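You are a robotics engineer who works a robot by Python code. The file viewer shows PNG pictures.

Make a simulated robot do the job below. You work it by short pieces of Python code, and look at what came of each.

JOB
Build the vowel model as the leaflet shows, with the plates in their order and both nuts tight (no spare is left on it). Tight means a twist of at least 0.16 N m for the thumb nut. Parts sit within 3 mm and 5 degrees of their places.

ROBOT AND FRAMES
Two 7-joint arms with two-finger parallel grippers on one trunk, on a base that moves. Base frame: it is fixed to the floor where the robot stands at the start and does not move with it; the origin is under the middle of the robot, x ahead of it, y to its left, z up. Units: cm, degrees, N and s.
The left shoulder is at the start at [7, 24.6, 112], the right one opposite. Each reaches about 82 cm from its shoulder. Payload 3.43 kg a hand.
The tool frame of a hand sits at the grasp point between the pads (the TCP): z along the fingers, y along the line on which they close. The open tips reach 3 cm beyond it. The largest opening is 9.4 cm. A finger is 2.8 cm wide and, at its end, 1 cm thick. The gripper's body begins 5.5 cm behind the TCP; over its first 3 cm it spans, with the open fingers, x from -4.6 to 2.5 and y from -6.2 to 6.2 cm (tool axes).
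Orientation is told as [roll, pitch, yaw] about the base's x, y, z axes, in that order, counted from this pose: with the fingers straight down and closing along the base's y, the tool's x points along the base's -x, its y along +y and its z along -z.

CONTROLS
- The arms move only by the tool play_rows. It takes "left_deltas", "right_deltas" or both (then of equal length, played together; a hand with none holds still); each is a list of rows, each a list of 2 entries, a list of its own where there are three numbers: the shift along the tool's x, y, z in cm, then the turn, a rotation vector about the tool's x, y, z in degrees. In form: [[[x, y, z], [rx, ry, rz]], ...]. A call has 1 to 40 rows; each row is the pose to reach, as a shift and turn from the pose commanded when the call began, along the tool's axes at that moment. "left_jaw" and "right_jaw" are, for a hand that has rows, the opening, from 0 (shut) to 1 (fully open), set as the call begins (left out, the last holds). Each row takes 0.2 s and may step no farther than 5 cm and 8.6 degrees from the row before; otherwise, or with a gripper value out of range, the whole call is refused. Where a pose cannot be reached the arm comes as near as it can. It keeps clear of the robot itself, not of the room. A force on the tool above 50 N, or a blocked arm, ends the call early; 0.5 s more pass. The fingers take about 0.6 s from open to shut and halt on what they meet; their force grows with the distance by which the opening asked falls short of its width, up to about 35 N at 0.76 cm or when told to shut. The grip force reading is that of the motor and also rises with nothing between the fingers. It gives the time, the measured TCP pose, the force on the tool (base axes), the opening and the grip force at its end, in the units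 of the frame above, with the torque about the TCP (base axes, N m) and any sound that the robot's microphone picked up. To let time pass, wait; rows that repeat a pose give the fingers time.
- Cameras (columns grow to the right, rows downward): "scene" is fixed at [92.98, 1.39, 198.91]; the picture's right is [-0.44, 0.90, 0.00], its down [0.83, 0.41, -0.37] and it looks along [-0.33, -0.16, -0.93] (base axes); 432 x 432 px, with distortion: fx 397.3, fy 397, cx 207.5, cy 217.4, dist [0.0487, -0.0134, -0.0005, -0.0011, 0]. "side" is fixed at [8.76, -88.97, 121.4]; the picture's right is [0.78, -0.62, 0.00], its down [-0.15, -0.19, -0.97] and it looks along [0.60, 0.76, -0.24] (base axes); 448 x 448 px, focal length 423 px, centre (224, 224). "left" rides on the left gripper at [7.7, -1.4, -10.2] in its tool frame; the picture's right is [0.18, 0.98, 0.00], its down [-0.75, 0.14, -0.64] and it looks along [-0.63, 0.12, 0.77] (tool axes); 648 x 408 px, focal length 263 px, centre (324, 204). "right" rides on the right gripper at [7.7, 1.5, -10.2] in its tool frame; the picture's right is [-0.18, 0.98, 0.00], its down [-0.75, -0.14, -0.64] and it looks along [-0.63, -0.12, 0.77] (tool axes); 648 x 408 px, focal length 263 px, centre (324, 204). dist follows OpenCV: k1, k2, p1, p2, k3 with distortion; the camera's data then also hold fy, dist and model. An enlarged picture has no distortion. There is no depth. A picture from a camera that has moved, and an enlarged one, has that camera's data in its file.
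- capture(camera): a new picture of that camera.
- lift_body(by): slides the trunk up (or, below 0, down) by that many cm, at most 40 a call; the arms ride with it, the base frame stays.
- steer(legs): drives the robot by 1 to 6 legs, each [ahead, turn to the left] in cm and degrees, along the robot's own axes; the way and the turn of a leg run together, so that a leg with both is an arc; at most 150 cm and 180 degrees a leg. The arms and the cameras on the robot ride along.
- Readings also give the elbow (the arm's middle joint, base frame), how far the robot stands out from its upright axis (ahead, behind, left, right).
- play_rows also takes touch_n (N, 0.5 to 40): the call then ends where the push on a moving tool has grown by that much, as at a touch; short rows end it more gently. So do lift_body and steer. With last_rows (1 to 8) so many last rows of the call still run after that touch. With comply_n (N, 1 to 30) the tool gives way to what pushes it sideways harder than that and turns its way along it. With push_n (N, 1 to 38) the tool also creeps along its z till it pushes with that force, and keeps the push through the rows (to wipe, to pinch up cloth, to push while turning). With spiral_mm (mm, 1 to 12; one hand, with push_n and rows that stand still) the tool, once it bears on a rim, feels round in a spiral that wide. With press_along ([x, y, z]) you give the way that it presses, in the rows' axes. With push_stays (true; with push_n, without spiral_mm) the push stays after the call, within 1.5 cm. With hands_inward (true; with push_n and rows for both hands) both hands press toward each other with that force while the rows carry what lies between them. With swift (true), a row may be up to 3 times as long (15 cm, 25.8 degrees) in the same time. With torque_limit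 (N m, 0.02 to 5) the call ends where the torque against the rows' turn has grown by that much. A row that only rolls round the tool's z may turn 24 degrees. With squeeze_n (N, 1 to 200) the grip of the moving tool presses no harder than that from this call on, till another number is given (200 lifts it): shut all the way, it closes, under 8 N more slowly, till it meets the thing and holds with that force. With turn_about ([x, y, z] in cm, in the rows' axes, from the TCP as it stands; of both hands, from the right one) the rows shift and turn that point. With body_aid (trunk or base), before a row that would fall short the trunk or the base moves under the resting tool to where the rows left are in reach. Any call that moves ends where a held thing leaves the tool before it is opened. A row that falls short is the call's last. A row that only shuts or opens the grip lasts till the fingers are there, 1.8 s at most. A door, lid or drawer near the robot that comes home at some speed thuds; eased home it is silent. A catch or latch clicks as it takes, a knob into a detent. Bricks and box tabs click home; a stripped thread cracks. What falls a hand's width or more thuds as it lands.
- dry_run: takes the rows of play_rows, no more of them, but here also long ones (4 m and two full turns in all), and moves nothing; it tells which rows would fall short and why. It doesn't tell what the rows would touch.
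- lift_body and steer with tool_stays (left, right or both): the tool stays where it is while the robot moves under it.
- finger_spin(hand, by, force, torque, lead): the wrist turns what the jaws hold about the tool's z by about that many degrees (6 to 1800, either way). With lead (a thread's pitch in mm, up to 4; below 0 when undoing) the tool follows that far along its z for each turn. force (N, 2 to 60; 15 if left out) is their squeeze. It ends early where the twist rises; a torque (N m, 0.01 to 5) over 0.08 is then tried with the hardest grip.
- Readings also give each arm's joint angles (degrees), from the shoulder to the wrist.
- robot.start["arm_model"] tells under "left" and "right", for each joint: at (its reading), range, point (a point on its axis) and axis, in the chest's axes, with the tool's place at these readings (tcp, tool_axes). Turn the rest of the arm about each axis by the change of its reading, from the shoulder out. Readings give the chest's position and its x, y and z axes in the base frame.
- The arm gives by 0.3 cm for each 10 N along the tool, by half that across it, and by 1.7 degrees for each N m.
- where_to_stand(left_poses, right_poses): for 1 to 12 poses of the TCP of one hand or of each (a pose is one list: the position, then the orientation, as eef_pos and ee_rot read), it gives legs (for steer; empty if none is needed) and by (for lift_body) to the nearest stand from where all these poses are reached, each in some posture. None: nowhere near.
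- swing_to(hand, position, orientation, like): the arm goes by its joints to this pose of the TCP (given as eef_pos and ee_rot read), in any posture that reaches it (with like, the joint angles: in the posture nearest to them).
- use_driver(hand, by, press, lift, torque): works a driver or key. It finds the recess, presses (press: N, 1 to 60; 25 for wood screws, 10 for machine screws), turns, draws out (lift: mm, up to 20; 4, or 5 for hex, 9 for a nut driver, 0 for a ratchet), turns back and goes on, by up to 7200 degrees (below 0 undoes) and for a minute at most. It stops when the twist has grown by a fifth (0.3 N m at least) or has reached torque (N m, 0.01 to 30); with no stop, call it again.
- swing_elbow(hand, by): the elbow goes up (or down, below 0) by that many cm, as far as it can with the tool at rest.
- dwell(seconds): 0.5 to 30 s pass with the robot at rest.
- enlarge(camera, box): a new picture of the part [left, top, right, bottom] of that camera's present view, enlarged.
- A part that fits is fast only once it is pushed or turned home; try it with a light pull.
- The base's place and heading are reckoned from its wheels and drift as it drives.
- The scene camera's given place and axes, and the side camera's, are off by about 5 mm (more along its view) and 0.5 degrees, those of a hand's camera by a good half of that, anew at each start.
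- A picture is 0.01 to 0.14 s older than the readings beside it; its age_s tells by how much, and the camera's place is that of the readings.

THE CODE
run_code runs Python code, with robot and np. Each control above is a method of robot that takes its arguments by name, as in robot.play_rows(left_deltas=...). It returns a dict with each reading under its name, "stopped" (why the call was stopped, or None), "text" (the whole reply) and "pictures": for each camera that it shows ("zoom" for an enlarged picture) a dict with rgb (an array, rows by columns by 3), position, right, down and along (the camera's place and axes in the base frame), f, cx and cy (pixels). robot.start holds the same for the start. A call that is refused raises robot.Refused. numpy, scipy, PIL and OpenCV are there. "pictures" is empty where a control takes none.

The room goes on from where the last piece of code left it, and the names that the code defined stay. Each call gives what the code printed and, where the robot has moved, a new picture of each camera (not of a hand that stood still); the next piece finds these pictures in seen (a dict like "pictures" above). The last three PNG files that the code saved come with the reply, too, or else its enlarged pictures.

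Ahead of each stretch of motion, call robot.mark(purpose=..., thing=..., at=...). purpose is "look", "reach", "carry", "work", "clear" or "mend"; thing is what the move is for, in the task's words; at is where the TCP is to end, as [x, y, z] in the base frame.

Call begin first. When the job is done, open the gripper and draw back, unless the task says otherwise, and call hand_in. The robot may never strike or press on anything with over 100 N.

Request:
begin()

```text
The code runs in /workdir/runs/start0.
time_s: 0.0
left_eef_pos: [55.89, 8.2, 115.73]
left_ee_rot: [0.0, 0.1, 0.0]
left_force: [0.3, 1.2, 0.1]
left_torque: [-0.01, 0.0, -0.04]
left_gripper_width: 9.4
left_finger_force: 0.1
left_joint angles: [143.2, 2.0, 35.4, 62.7, 11.5, -105.2, 63.2]
left_elbow: [26.15, 24.14, 133.68]
right_eef_pos: [39.79, -32.2, 118.63]
right_ee_rot: [-0.1, -0.1, 0.1]
right_force: [-0.3, 0.2, 0.1]
right_torque: [0.04, 0.02, 0.03]
right_gripper_width: 9.42
right_finger_force: 0.2
right_joint angles: [169.6, 59.4, 39.8, 106.6, -4.5, -131.1, 82.8]
right_elbow: [12.24, -48.75, 127.51]
trunk travel left (down, up): [-70.0, 14.0]
robot x, y, heading: [0.12, 0.06, 0.1]
stands out: [61.8, 27.2, 31.3, 56.5]
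chest position: [-0.09, -0.08, 112.02]
chest axes: [[1.0, 0.0, -0.0001], [0.0, 1.0, 0.0001], [0.0001, -0.0001, 1.0]]
at 0 s; pictures: scene, right, left, side
```

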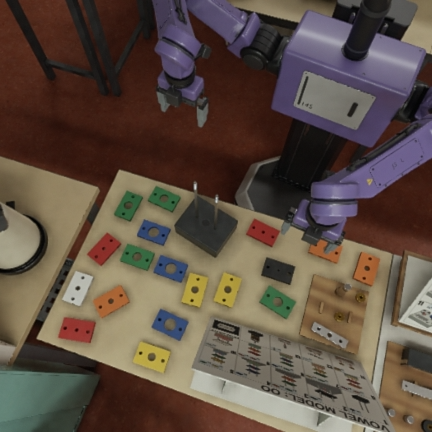

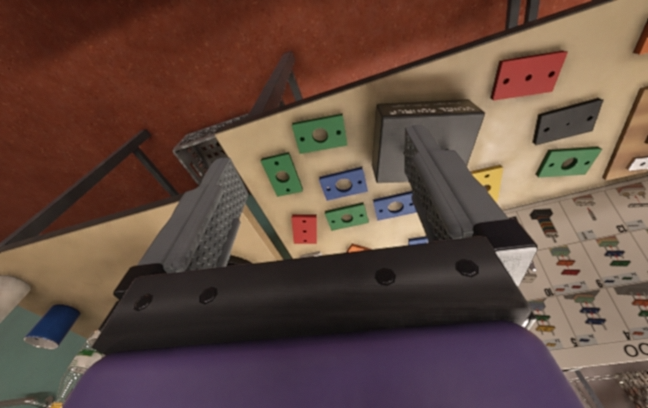

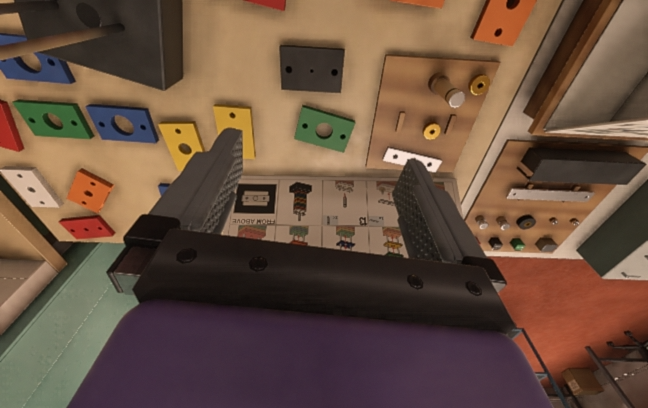

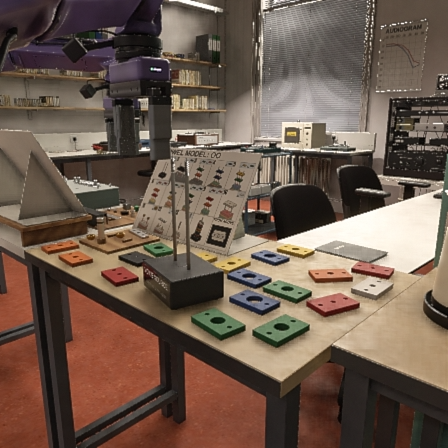

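```python
print(robot.start.keys())
for k,v in robot.start['pictures'].items():
    print(k,{a:(b if a!='rgb' else b.shape) for a,b in v.items()})
r=robot.enlarge(camera='scene',box=[185,305,400,432])
print(r['text'])
r=robot.enlarge(camera='side',box=[125,140,275,270])
print(r['pictures']['zoom']['rgb'].shape)
print(robot.start['arm_model'])
```

```text
dict_keys(['stopped', 'text', 'time_s', 'left_eef_pos', 'left_ee_rot', 'left_force', 'left_torque', 'left_gripper_width', 'left_finger_force', 'left_joint angles', 'left_elbow', 'right_eef_pos', 'right_ee_rot', 'right_force', 'right_torque', 'right_gripper_width', 'right_finger_force', 'right_joint angles', 'right_elbow', 'trunk travel left (down, up)', 'robot x, y, heading', 'stands out', 'chest position', 'chest axes', 'pictures', 'arm_model'])
scene {'position': array([ 92.98,   1.39, 198.91]), 'right': array([-0.4425,  0.8968,  0.    ]), 'down': array([ 0.8337,  0.4114, -0.3685]), 'along': array([-0.3304, -0.163 , -0.9296]), 'f': 397.3, 'cx': 207.5, 'cy': 217.4, 'fy': 397.0, 'dist': array([ 0.0487, -0.0134, -0.0005, -0.0011,  0.    ]), 'model': 'radial', 'age_s': 0.093, 'rgb': (432, 432, 3)}
right {'position': array([ 32.16, -30.75, 128.62]), 'right': array([0.1838, 0.983 , 0.002 ]), 'down': array([ 0.753 , -0.1421,  0.6425]), 'along': array([ 0.6319, -0.1166, -0.7663]), 'f': 263.1, 'cx': 324.0, 'cy': 204.0, 'age_s': 0.036, 'rgb': (408, 648, 3)}
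left {'position': array([ 48.19,   6.54, 125.92]), 'right': array([-0.1832,  0.9831, -0.0018]), 'down': array([0.7534, 0.1416, 0.6422]), 'along': array([ 0.6316,  0.1162, -0.7666]), 'f': 263.1, 'cx': 324.0, 'cy': 204.0, 'age_s': 0.052, 'rgb': (408, 648, 3)}
side {'position': array([  8.76, -88.97, 121.4 ]), 'right': array([ 0.7827, -0.6223,  0.    ]), 'down': array([-0.1516, -0.1907, -0.9699]), 'along': array([ 0.6036,  0.7592, -0.2437]), 'f': 422.6, 'cx': 224.0, 'cy': 224.0, 'age_s': 0.092, 'rgb': (448, 448, 3)}
2.03 times; it has an f, cx and cy of its own
(448, 448, 3)
{'left': {'at': [143.2, 1.96, 35.4, 62.73, 11.48, -105.19, 63.17], 'range': [[-66.0, 170.0], [-23.0, 147.0], [-147.0, 147.0], [2.0, 144.0], [-164.0, 164.0], [-164.0, 164.0], [-172.0, 172.0]], 'point': [[6.98, 17.72, 0.01], [6.98, 24.64, 0.0], [12.18, 24.94, 6.96], [26.29, 23.92, 21.78], [36.22, 19.45, 23.96], [55.89, 8.11, 22.75], [55.89, 8.1, 17.25]], 'axis': [[0.0, -1.0, 0.0001], [-0.8008, 0.0001, 0.5989], [-0.5985, -0.0343, -0.8004], [0.4473, 0.8146, -0.3694], [-0.865, 0.499, 0.0531], [-0.773, -0.3907, 0.4999], [-0.0005, 0.0003, 1.0]], 'slides': [False, False, False, False, False, False, False], 'tcp': [55.9, 8.1, 3.75], 'tool_axes': [[-1.0, 0.0, -0.0005], [0.0, 1.0, -0.0003], [0.0005, -0.0003, -1.0]]}, 'right': {'at': [169.6, 59.43, 39.81, 106.55, -4.47, -131.12, 82.77], 'range': [[-66.0, 170.0], [-23.0, 147.0], [-147.0, 147.0], [2.0, 144.0], [-164.0, 164.0], [-164.0, 164.0], [-172.0, 172.0]], 'point': [[6.98, -17.69, 0.01], [6.98, -24.61, 0.01], [7.78, -32.09, 4.36], [12.18, -48.58, 15.69], [21.65, -44.78, 20.07], [39.7, -32.11, 25.63], [39.71, -32.1, 20.13]], 'axis': [[0.0, -1.0, 0.0001], [0.9836, 0.0, -0.1804], [0.0917, -0.861, 0.5003], [-0.5104, 0.3908, 0.766], [0.7935, 0.5574, 0.2443], [0.8598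, -0.108, -0.499], [0.0014, 0.0005, -1.0]], 'slides': [False, False, False, False, False, False, False], 'tcp': [39.73, -32.09, 6.63], 'tool_axes': [[-1.0, -0.0009, -0.0014], [-0.0009, 1.0, 0.0005], [0.0014, 0.0005, -1.0]]}}
at 0 s; pictures: 002_zoom.png, 003_zoom.png
```

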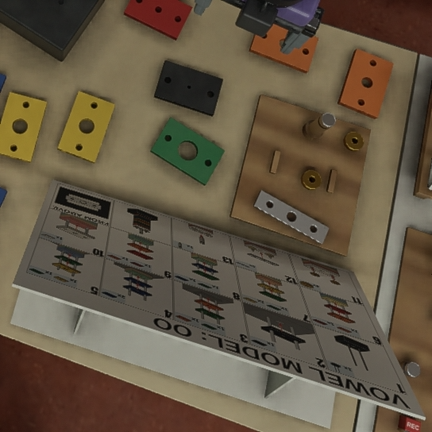

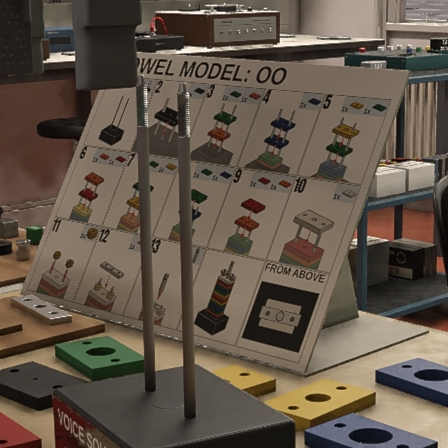

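```python
from PIL import Image
import cv2
def Z(cam,box):
    return robot.enlarge(camera=cam,box=[int(b) for b in box])['pictures']['zoom']
def save(a,name,s=1):
    if isinstance(a,dict): a=a['rgb']
    a=np.asarray(a).astype(np.uint8)
    if s!=1: a=cv2.resize(a,None,fx=s,fy=s,interpolation=cv2.INTER_CUBIC)
    Image.fromarray(a).save(name)
zs=[Z('side',[x,y,x+64,y+64]) for y in (145,195) for x in (130,165,200)]
M=np.vstack([np.hstack([z['rgb'] for z in zs[:3]]),np.hstack([z['rgb'] for z in zs[3:]])])
save(M,'a.png',1.3)
print(M.shape)
```

```text
(896, 1344, 3)
at 0 s; pictures: a.png
```

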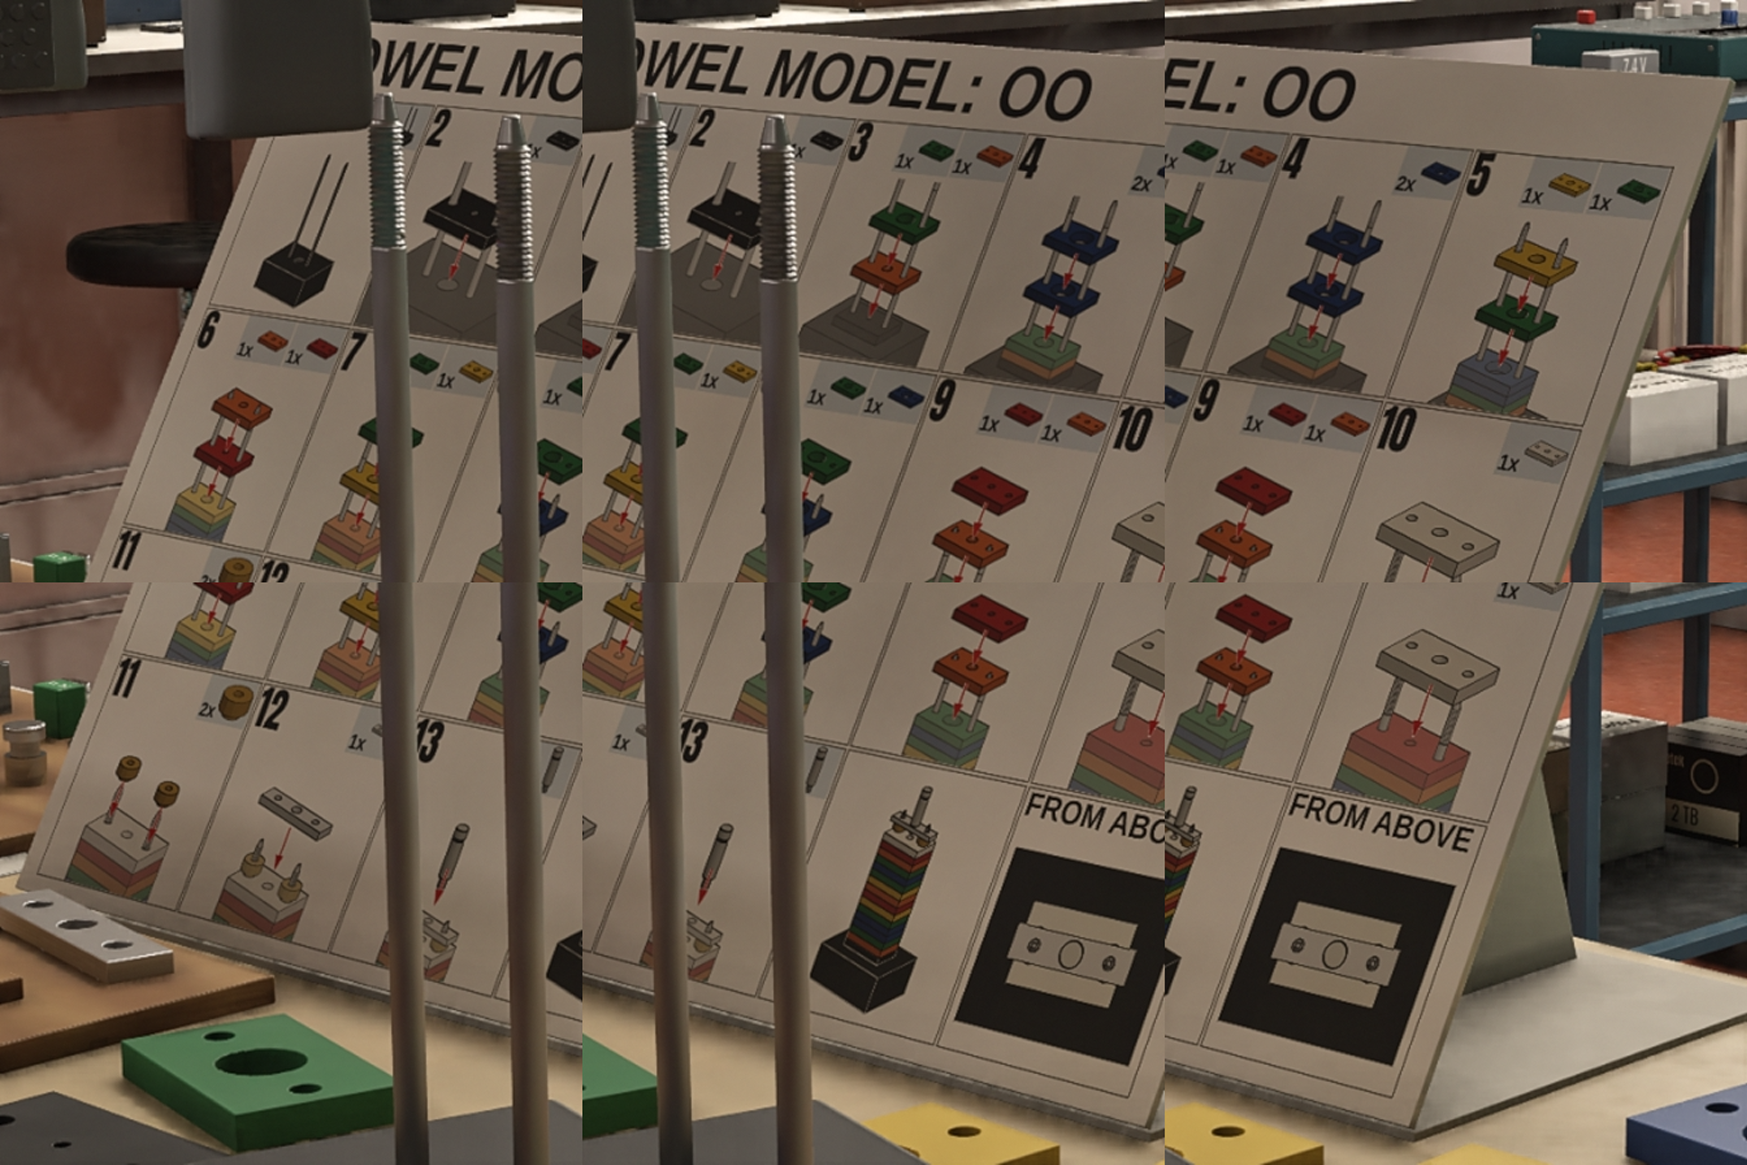

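```python
def mosaic(cam,x0,y0,nx,ny,w):
    zs=[[Z(cam,[x0+i*w,y0+j*w,x0+(i+1)*w,y0+(j+1)*w]) for i in range(nx)] for j in range(ny)]
    return np.vstack([np.hstack([z['rgb'] for z in row]) for row in zs]),zs
M,zs=mosaic('scene',185,312,4,2,54)
M=M[::-1,::-1]
save(M,'a.png',1)
M,zs=mosaic('scene',45,170,3,3,72)
save(M,'b.png',1)
M,zs=mosaic('scene',240,210,2,2,76)
save(M,'c.png',1.3)
```

```text
at 0 s; pictures: a.png, b.png, c.png
```

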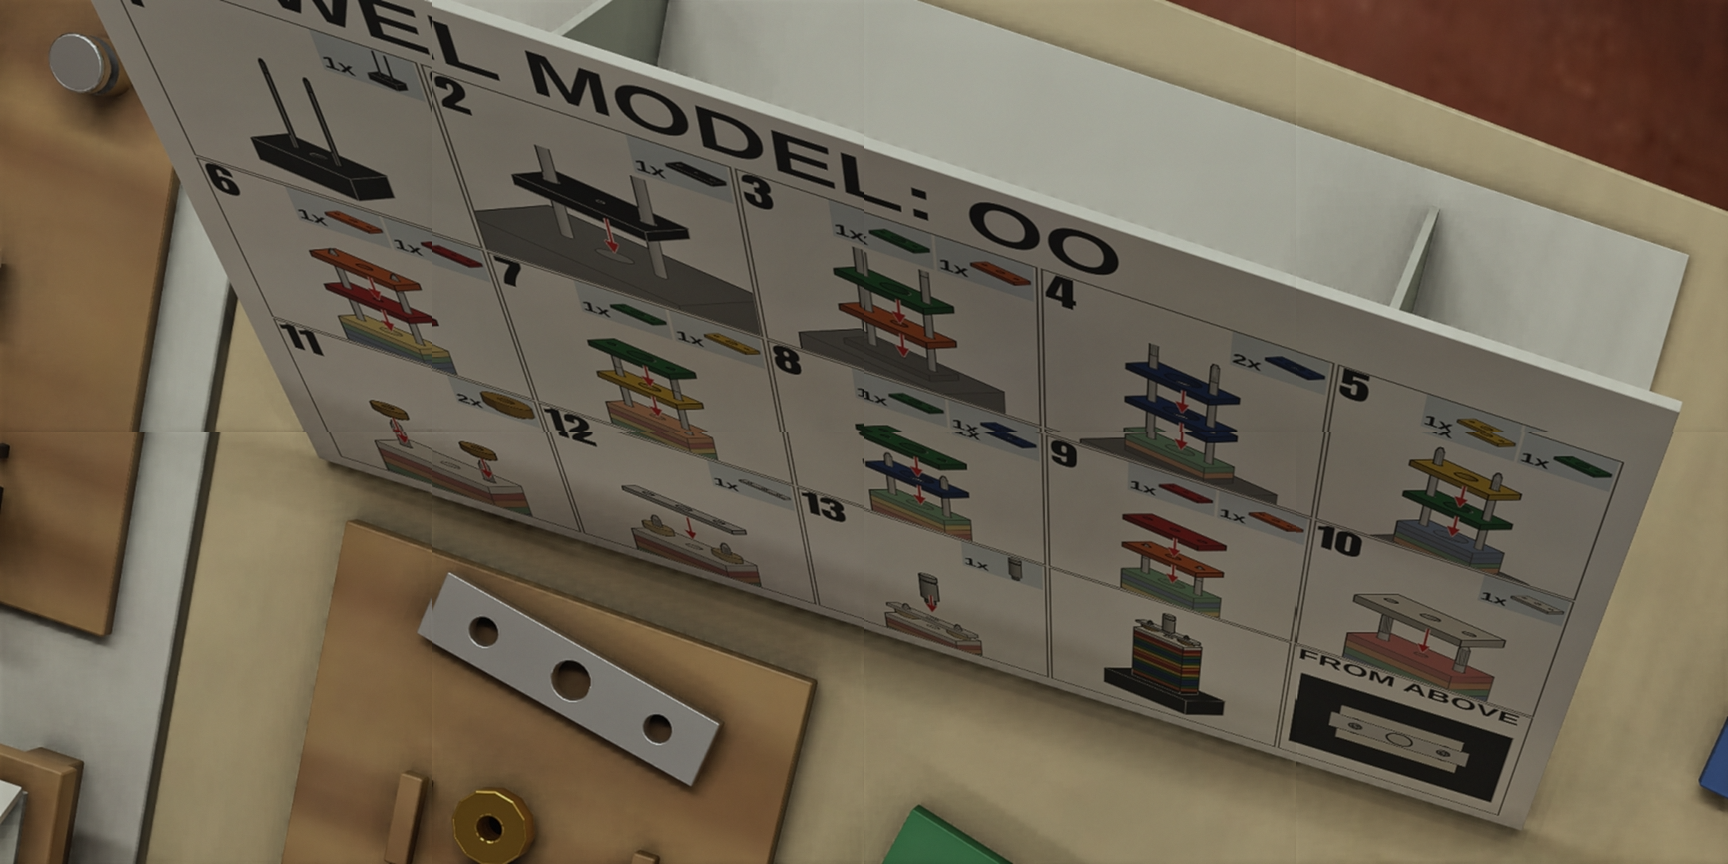

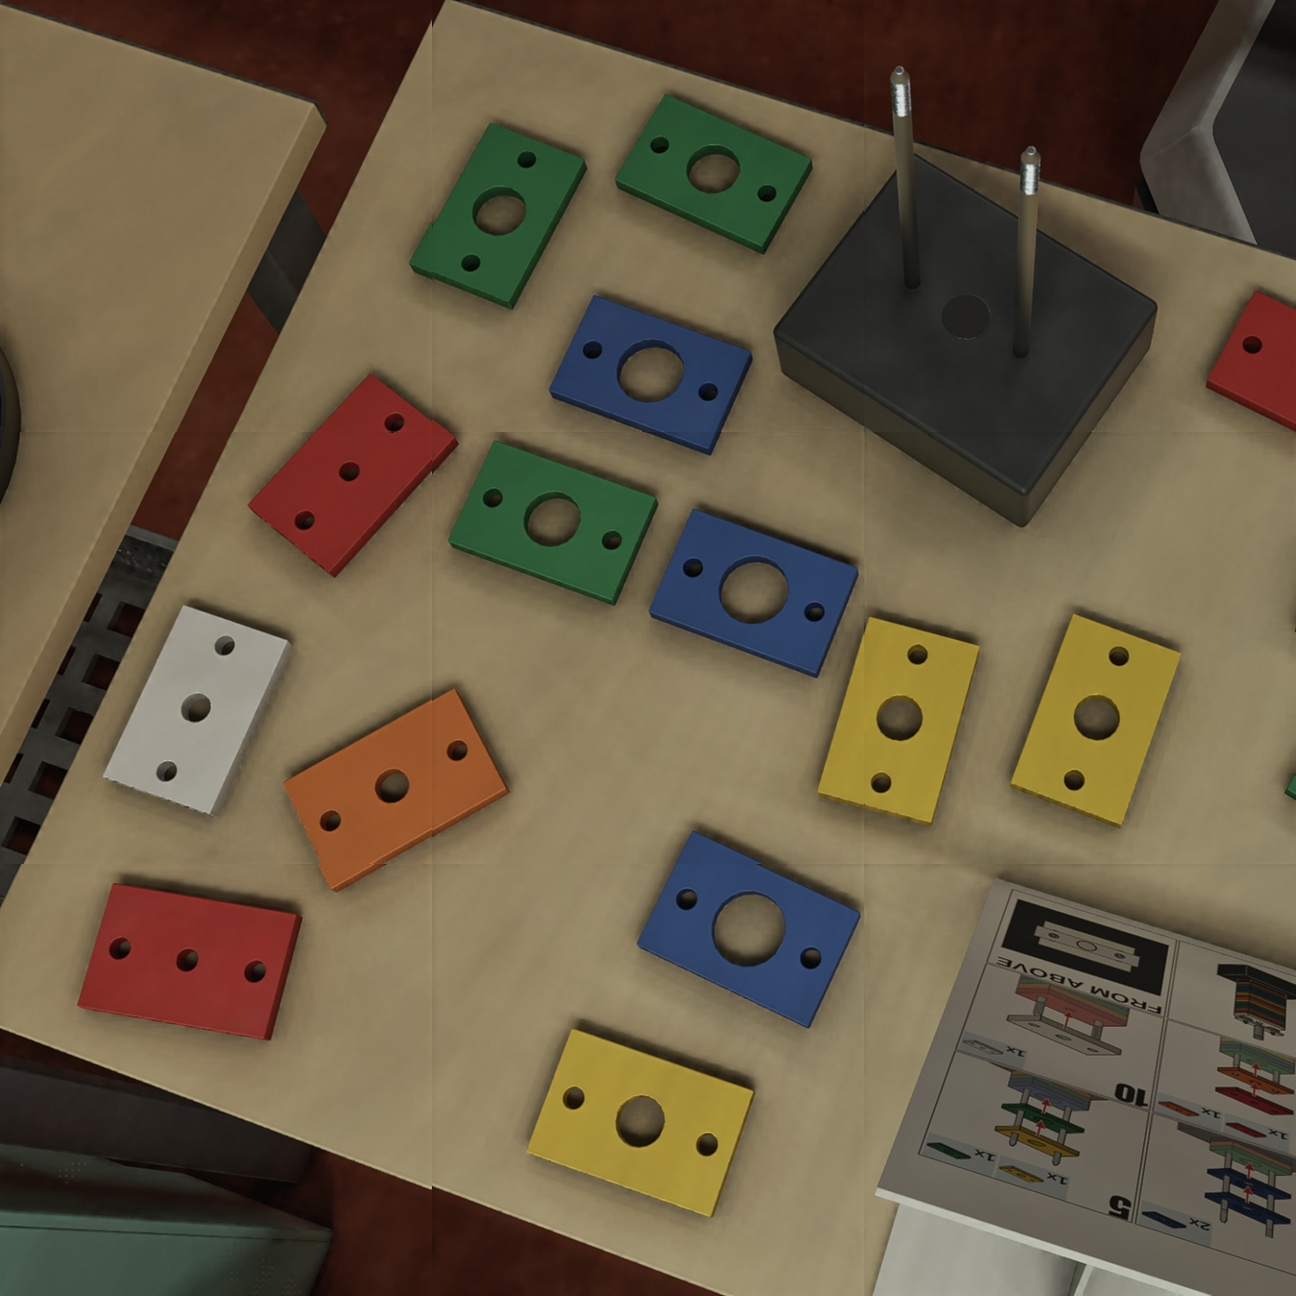

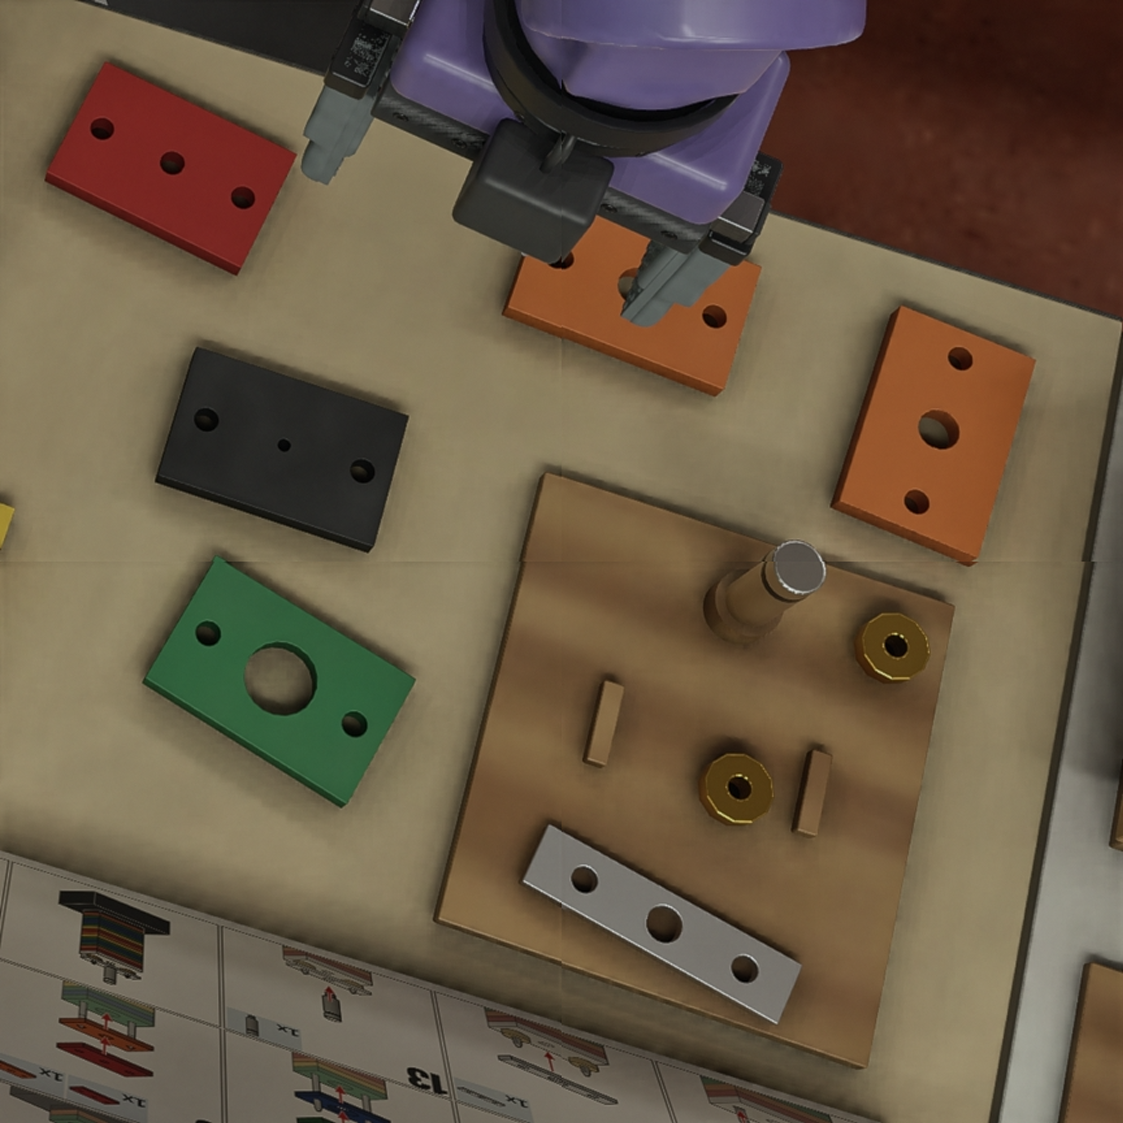

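```python
M,zs=mosaic('side',35,200,2,1,68)
save(M,'a.png',1.8)
z=Z('left',[360,40,520,190]);save(z,'b.png',2)
print({a:(b if a!='rgb' else b.shape) for a,b in z.items()})
M,zs=mosaic('side',130,150,2,3,55)
save(M,'c.png',1)
```

```text
{'position': array([ 48.19,   6.54, 125.92]), 'right': array([-0.1832,  0.9831, -0.0018]), 'down': array([0.7534, 0.1416, 0.6422]), 'along': array([ 0.6316,  0.1162, -0.7666]), 'f': 715.5, 'cx': 8.5, 'cy': 446.1, 'age_s': 0.052, 'rgb': (408, 648, 3)}
at 0 s; pictures: a.png, b.png, c.png
```

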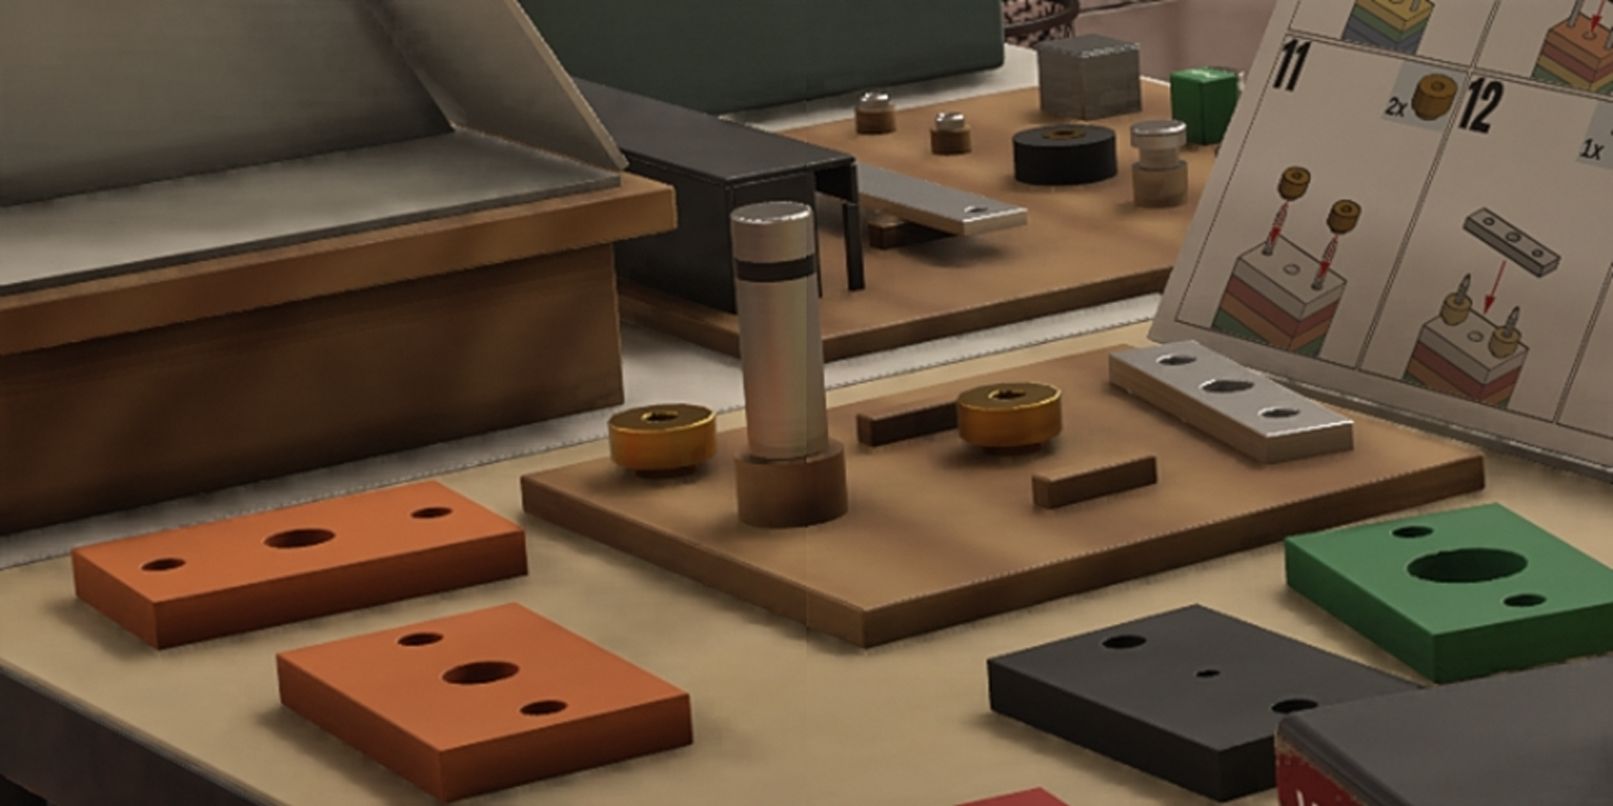

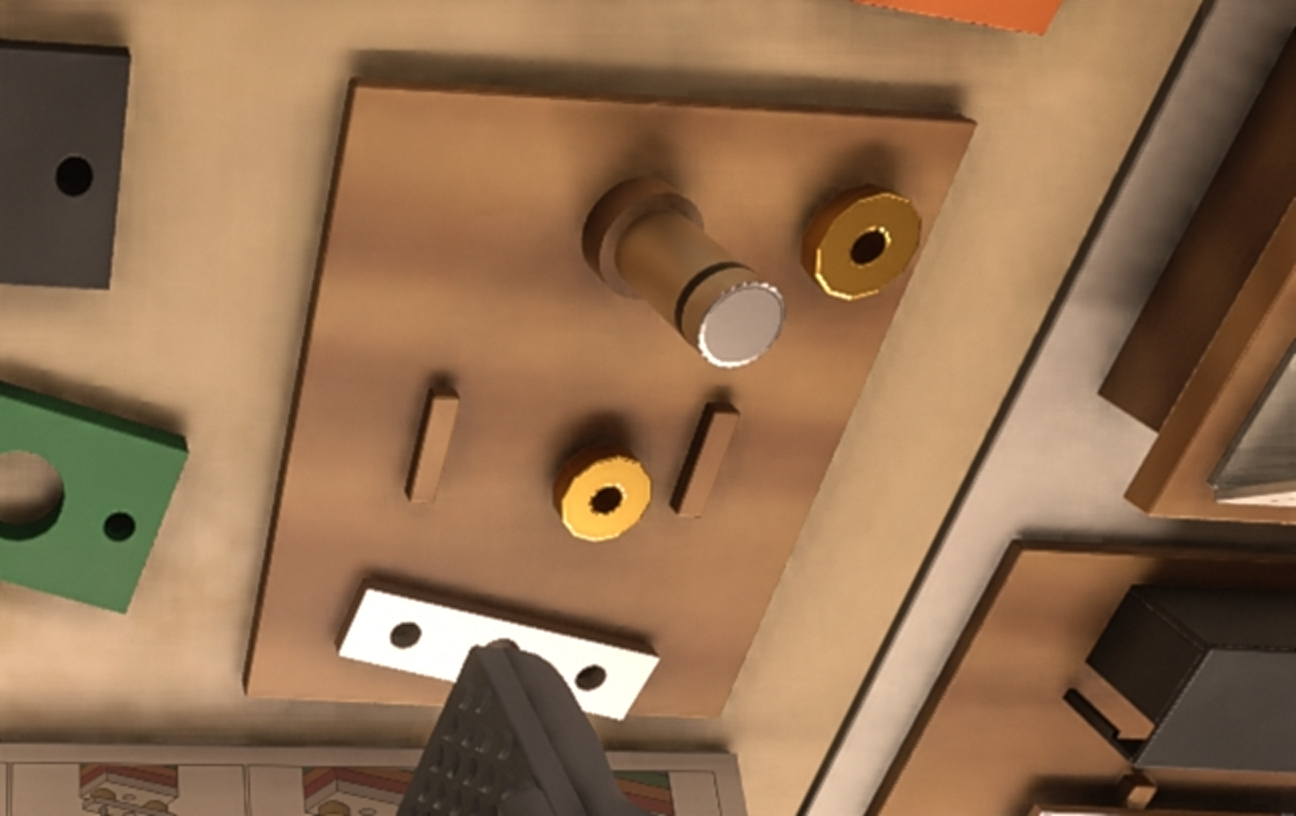

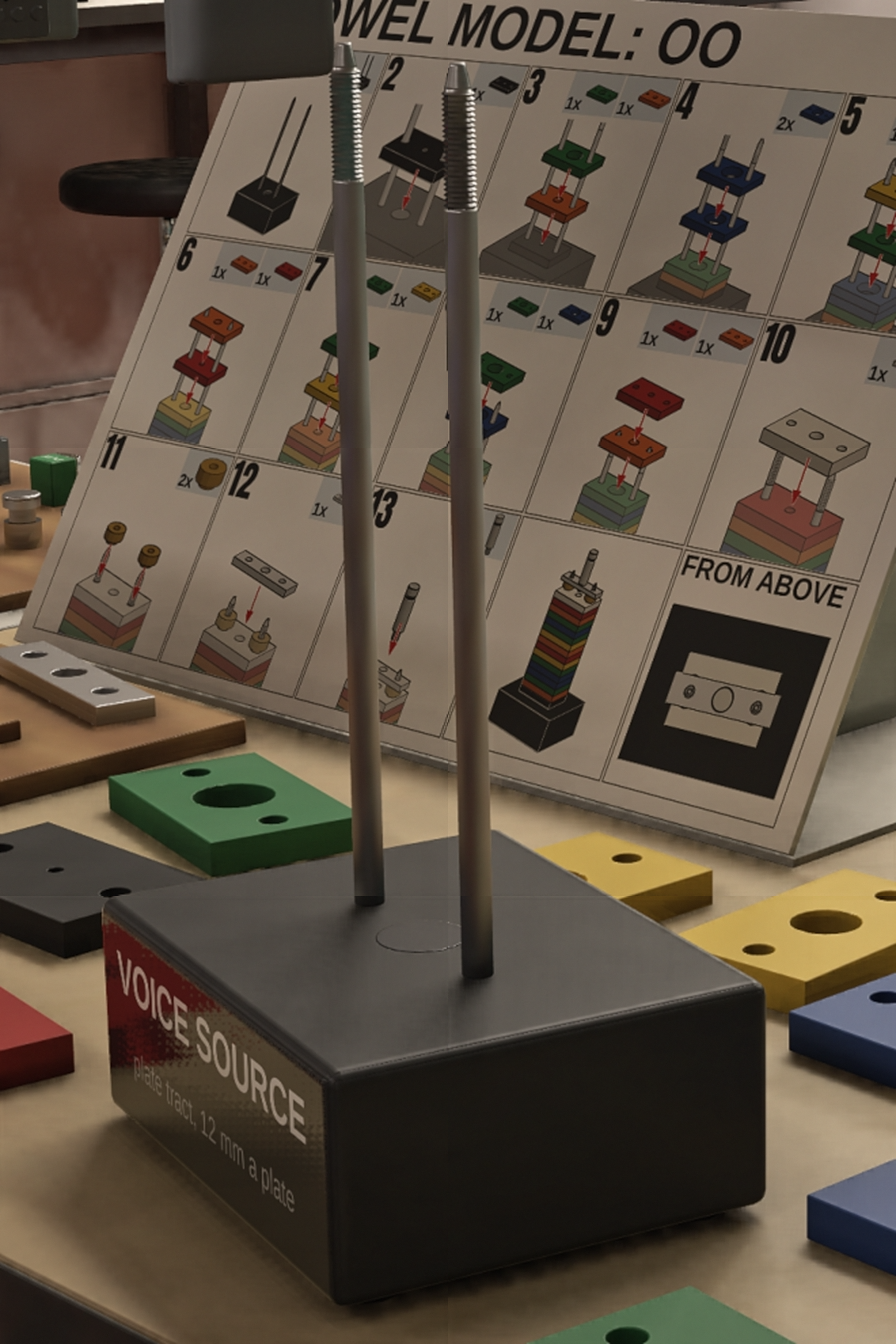

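```python
from scipy.spatial.transform import Rotation as Rot
from scipy.optimize import least_squares
np.set_printoptions(precision=3,suppress=True,linewidth=150)
S0=robot.start['pictures']
def camR(p):
    R=np.array([p['right'],p['down'],p['along']],float)
    U,_,Vt=np.linalg.svd(R); return U@Vt
def ray(p,u,v):
    if 'dist' in p and p['dist'] is not None and np.any(np.array(p['dist'])!=0):
        K=np.array([[p['f'],0,p['cx']],[0,p.get('fy',p['f']),p['cy']],[0,0,1]])
        xy=cv2.undistortPoints(np.array([[[u,v]]],float),K,np.array(p['dist'],float))[0,0]
    else: xy=[(u-p['cx'])/p['f'],(v-p['cy'])/p.get('fy',p['f'])]
    d=camR(p).T@np.array([xy[0],xy[1],1.]); return np.array(p['position'],float),d/np.linalg.norm(d)
def proj(p,P):
    P=np.atleast_2d(np.array(P,float)); c=(P-p['position'])@camR(p).T
    x=c[:,0]/c[:,2];y=c[:,1]/c[:,2]
    if 'dist' in p and p['dist'] is not None:
        k1,k2,p1,p2,k3=p['dist'];r2=x*x+y*y;k=1+k1*r2+k2*r2*r2+k3*r2**3
        x,y=x*k+2*p1*x*y+p2*(r2+2*x*x),y*k+p1*(r2+2*y*y)+2*p2*x*y
    return np.stack([x*p['f']+p['cx'],y*p.get('fy',p['f'])+p['cy']],1)
def onz(p,u,v,z):
    o,d=ray(p,u,v);return o+d*(z-o[2])/d[2]
def tri(obs):
    A=np.zeros((3,3));b=np.zeros(3);rs=[ray(*o) for o in obs]
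    for o,d in rs:
        M=np.eye(3)-np.outer(d,d);A+=M;b+=M@o
    P=np.linalg.solve(A,b)
    return P,[float(np.linalg.norm(np.cross(P-o,d))) for o,d in rs]
sc=S0['scene'];sd=S0['side']
b=lambda u,v:(sc,45+u/6,170+v/6)
c=lambda u,v:(sd,130+u*55/448,150+v*55/448)
print('tipR',tri([b(899,69),c(457,62)]))
print('tipL',tri([b(1031,149),c(343,42)]))
print('baseR',tri([b(912,284),c(478,972)]))
print('baseL',tri([b(1020,352),c(369,900)]))
print('green hole',tri([(sc,240+280*76/561.6,210+678*76/561.6),c(234,795),(S0['left'],324,130)]))
print('yellow hole',tri([b(899,718),c(826,921),(S0['left'],184,149)]))
z=Z('scene',[100,200,172,272]);print({a:(b if a!='rgb' else b.shape) for a,b in z.items()})
z=Z('side',[100,200,172,272]);print({a:(b if a!='rgb' else b.shape) for a,b in z.items()})
```

```text
tipR (array([ 55.112, -19.98 , 113.749]), [0.7301282718131801, 0.7301282718131752])
tipL (array([ 55.859, -13.731, 113.723]), [0.7913386085028044, 0.7913386085028191])
baseR (array([ 55.229, -19.924,  90.727]), [0.7582831243411711, 0.7582831243411806])
baseL (array([ 56.006, -13.622,  90.763]), [0.8353014662270165, 0.8353014662270084])
green hole (array([65.954, 10.545, 85.83 ]), [0.9757484162751264, 1.184362387741655, 0.7680826581572264])
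yellow hole (array([ 73.465, -11.981,  86.115]), [0.8601745407453303, 0.8793996479496884, 0.7265934125175545])
{'position': array([ 92.98,   1.39, 198.91]), 'right': array([-0.443,  0.897,  0.   ]), 'down': array([ 0.834,  0.411, -0.368]), 'along': array([-0.33 , -0.163, -0.93 ]), 'f': 2385.6, 'cx': 643.7, 'cy': 104.2, 'age_s': 0.093, 'rgb': (432, 432, 3)}
{'position': array([  8.76, -88.97, 121.4 ]), 'right': array([ 0.783, -0.622,  0.   ]), 'down': array([-0.152, -0.191, -0.97 ]), 'along': array([ 0.604,  0.759, -0.244]), 'f': 2629.4, 'cx': 771.6, 'cy': 149.3, 'age_s': 0.092, 'rgb': (448, 448, 3)}
at 0 s; pictures: 040_zoom.png, 041_zoom.png
```

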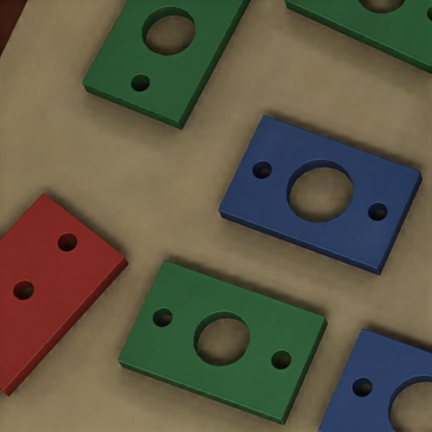

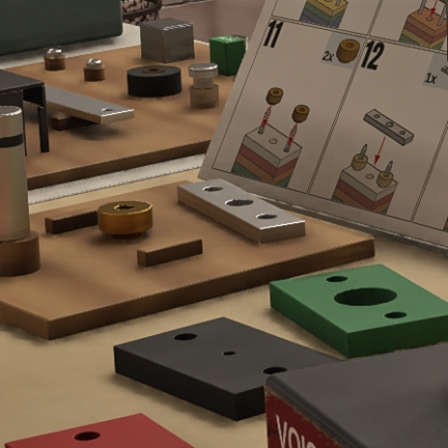

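```python
bb=lambda u,v:onz(sc,45+u/6,170+v/6,86.0)
cc=lambda u,v:onz(sc,240+u*76/561.6,210+v*76/561.6,86.0)
H={'g1':(bb(659,144),bb(766,193)),'g2':(bb(527,159),bb(470,263)),'b1':(bb(592,349),bb(708,391)),'r1':(bb(394,422),bb(304,520)),
'g3':(bb(492,497),bb(611,540)),'b2':(bb(692,567),bb(814,611)),'y1':(bb(917,654),bb(880,782)),'y2':(bb(1118,656),bb(1074,780)),
'w':(bb(224,645),bb(166,771)),'o1':(bb(457,750),bb(330,820)),'r2':(bb(120,948),bb(255,971)),'b3':(bb(686,899),bb(810,958)),'y3':(bb(573,1098),bb(707,1144)),
'r3':(cc(102,129),cc(243,198)),'k':(cc(206,419),cc(362,471)),'g4':(cc(208,633),cc(354,724)),'o2':(cc(561,257),cc(714,316)),'o3':(cc(960,358),cc(916,502))}
PL={}
for k,(a,b_) in H.items():
    m=(a+b_)/2;d=b_-a
    PL[k]=np.array([m[0],m[1],np.degrees(np.arctan2(d[1],d[0]))%180])
    print(k,PL[k],np.linalg.norm(d))
print(np.linalg.norm(bb(693,830)-bb(860,914)),np.linalg.norm(bb(693,830)-bb(637,942)))
def zoom_at(cam,pic,P,half):
    p=dict(pic);p['dist']=None
    u,v=proj(p,P)[0]
    dist=(np.array(P)-pic['position'])@pic['along']
    if dist<=1: return None
    h,w=pic['rgb'].shape[:2]
    r=max(half*pic['f']/dist,h/12/1.0)
    if not(0<u<w and 0<v<h): return None
    box=[max(0,u-r),max(0,v-r),min(w,u+r),min(h,v+r)]
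    return Z(cam,box)
ZP={}
for cam in S0:
    for k,q in PL.items():
        z=zoom_at(cam,S0[cam],[q[0],q[1],86],7.5)
        if z is not None: ZP[cam,k]=z
def sheet(ims,n,sz=(300,300)):
    ims=[cv2.resize(np.asarray(i),sz,interpolation=cv2.INTER_AREA) for i in ims]
    while len(ims)%n: ims.append(np.zeros_like(ims[0]))
    return np.vstack([np.hstack(ims[i:i+n]) for i in range(0,len(ims),n)])
def lab(im,t):
    im=np.ascontiguousarray(im).copy();cv2.putText(im,t,(5,30),0,1,(255,255,255),2);return im
save(sheet([lab(ZP[c_,k]['rgb'],k) for c_,k in ZP if c_=='right'],5,(324,204)),'a.png')
save(sheet([lab(ZP[c_,k]['rgb'],k) for c_,k in ZP if c_=='left'],5,(324,204)),'b.png')
save(sheet([lab(ZP[c_,k]['rgb'],k) for c_,k in ZP if c_=='side'],6,(260,260)),'c.png')
```

```text
g1 [ 53.069 -33.502  90.036] 6.304033725473699
g2 [ 60.022 -42.191   3.104] 6.344897040527138
b1 [ 64.21  -30.994  95.544] 6.32870087140216
r1 [ 75.322 -41.651 168.427] 6.364849487943885
g3 [ 73.076 -31.541  96.059] 6.337490515403948
b2 [ 71.847 -21.032  96.159] 6.367161822351731
y1 [ 74.284 -11.866  10.836] 6.308480259487675
y2 [70.14  -3.457  5.787] 6.2916384199495905
w [ 88.472 -41.93    7.999] 6.282655135191865
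o1 [ 87.494 -31.632 146.127] 6.46139104260028
r2 [ 98.29  -35.864 106.621] 6.2933690574903896
b3 [ 85.968 -13.679  91.784] 6.349772495645681
y3 [ 95.352 -14.041  98.475] 6.358449807043622
r3 [49.687 -1.234 88.164] 6.328224351227323
k [58.531  7.316 97.111] 6.3158768977965325
g4 [66.983 10.667 83.561] 6.311245807543403
o2 [46.271 17.457 93.366] 6.296561448384202
o3 [46.6   29.922  2.27 ] 6.317634834407993
8.722870199342259 5.53503847420712
at 0 s; pictures: a.png, b.png, c.png
```

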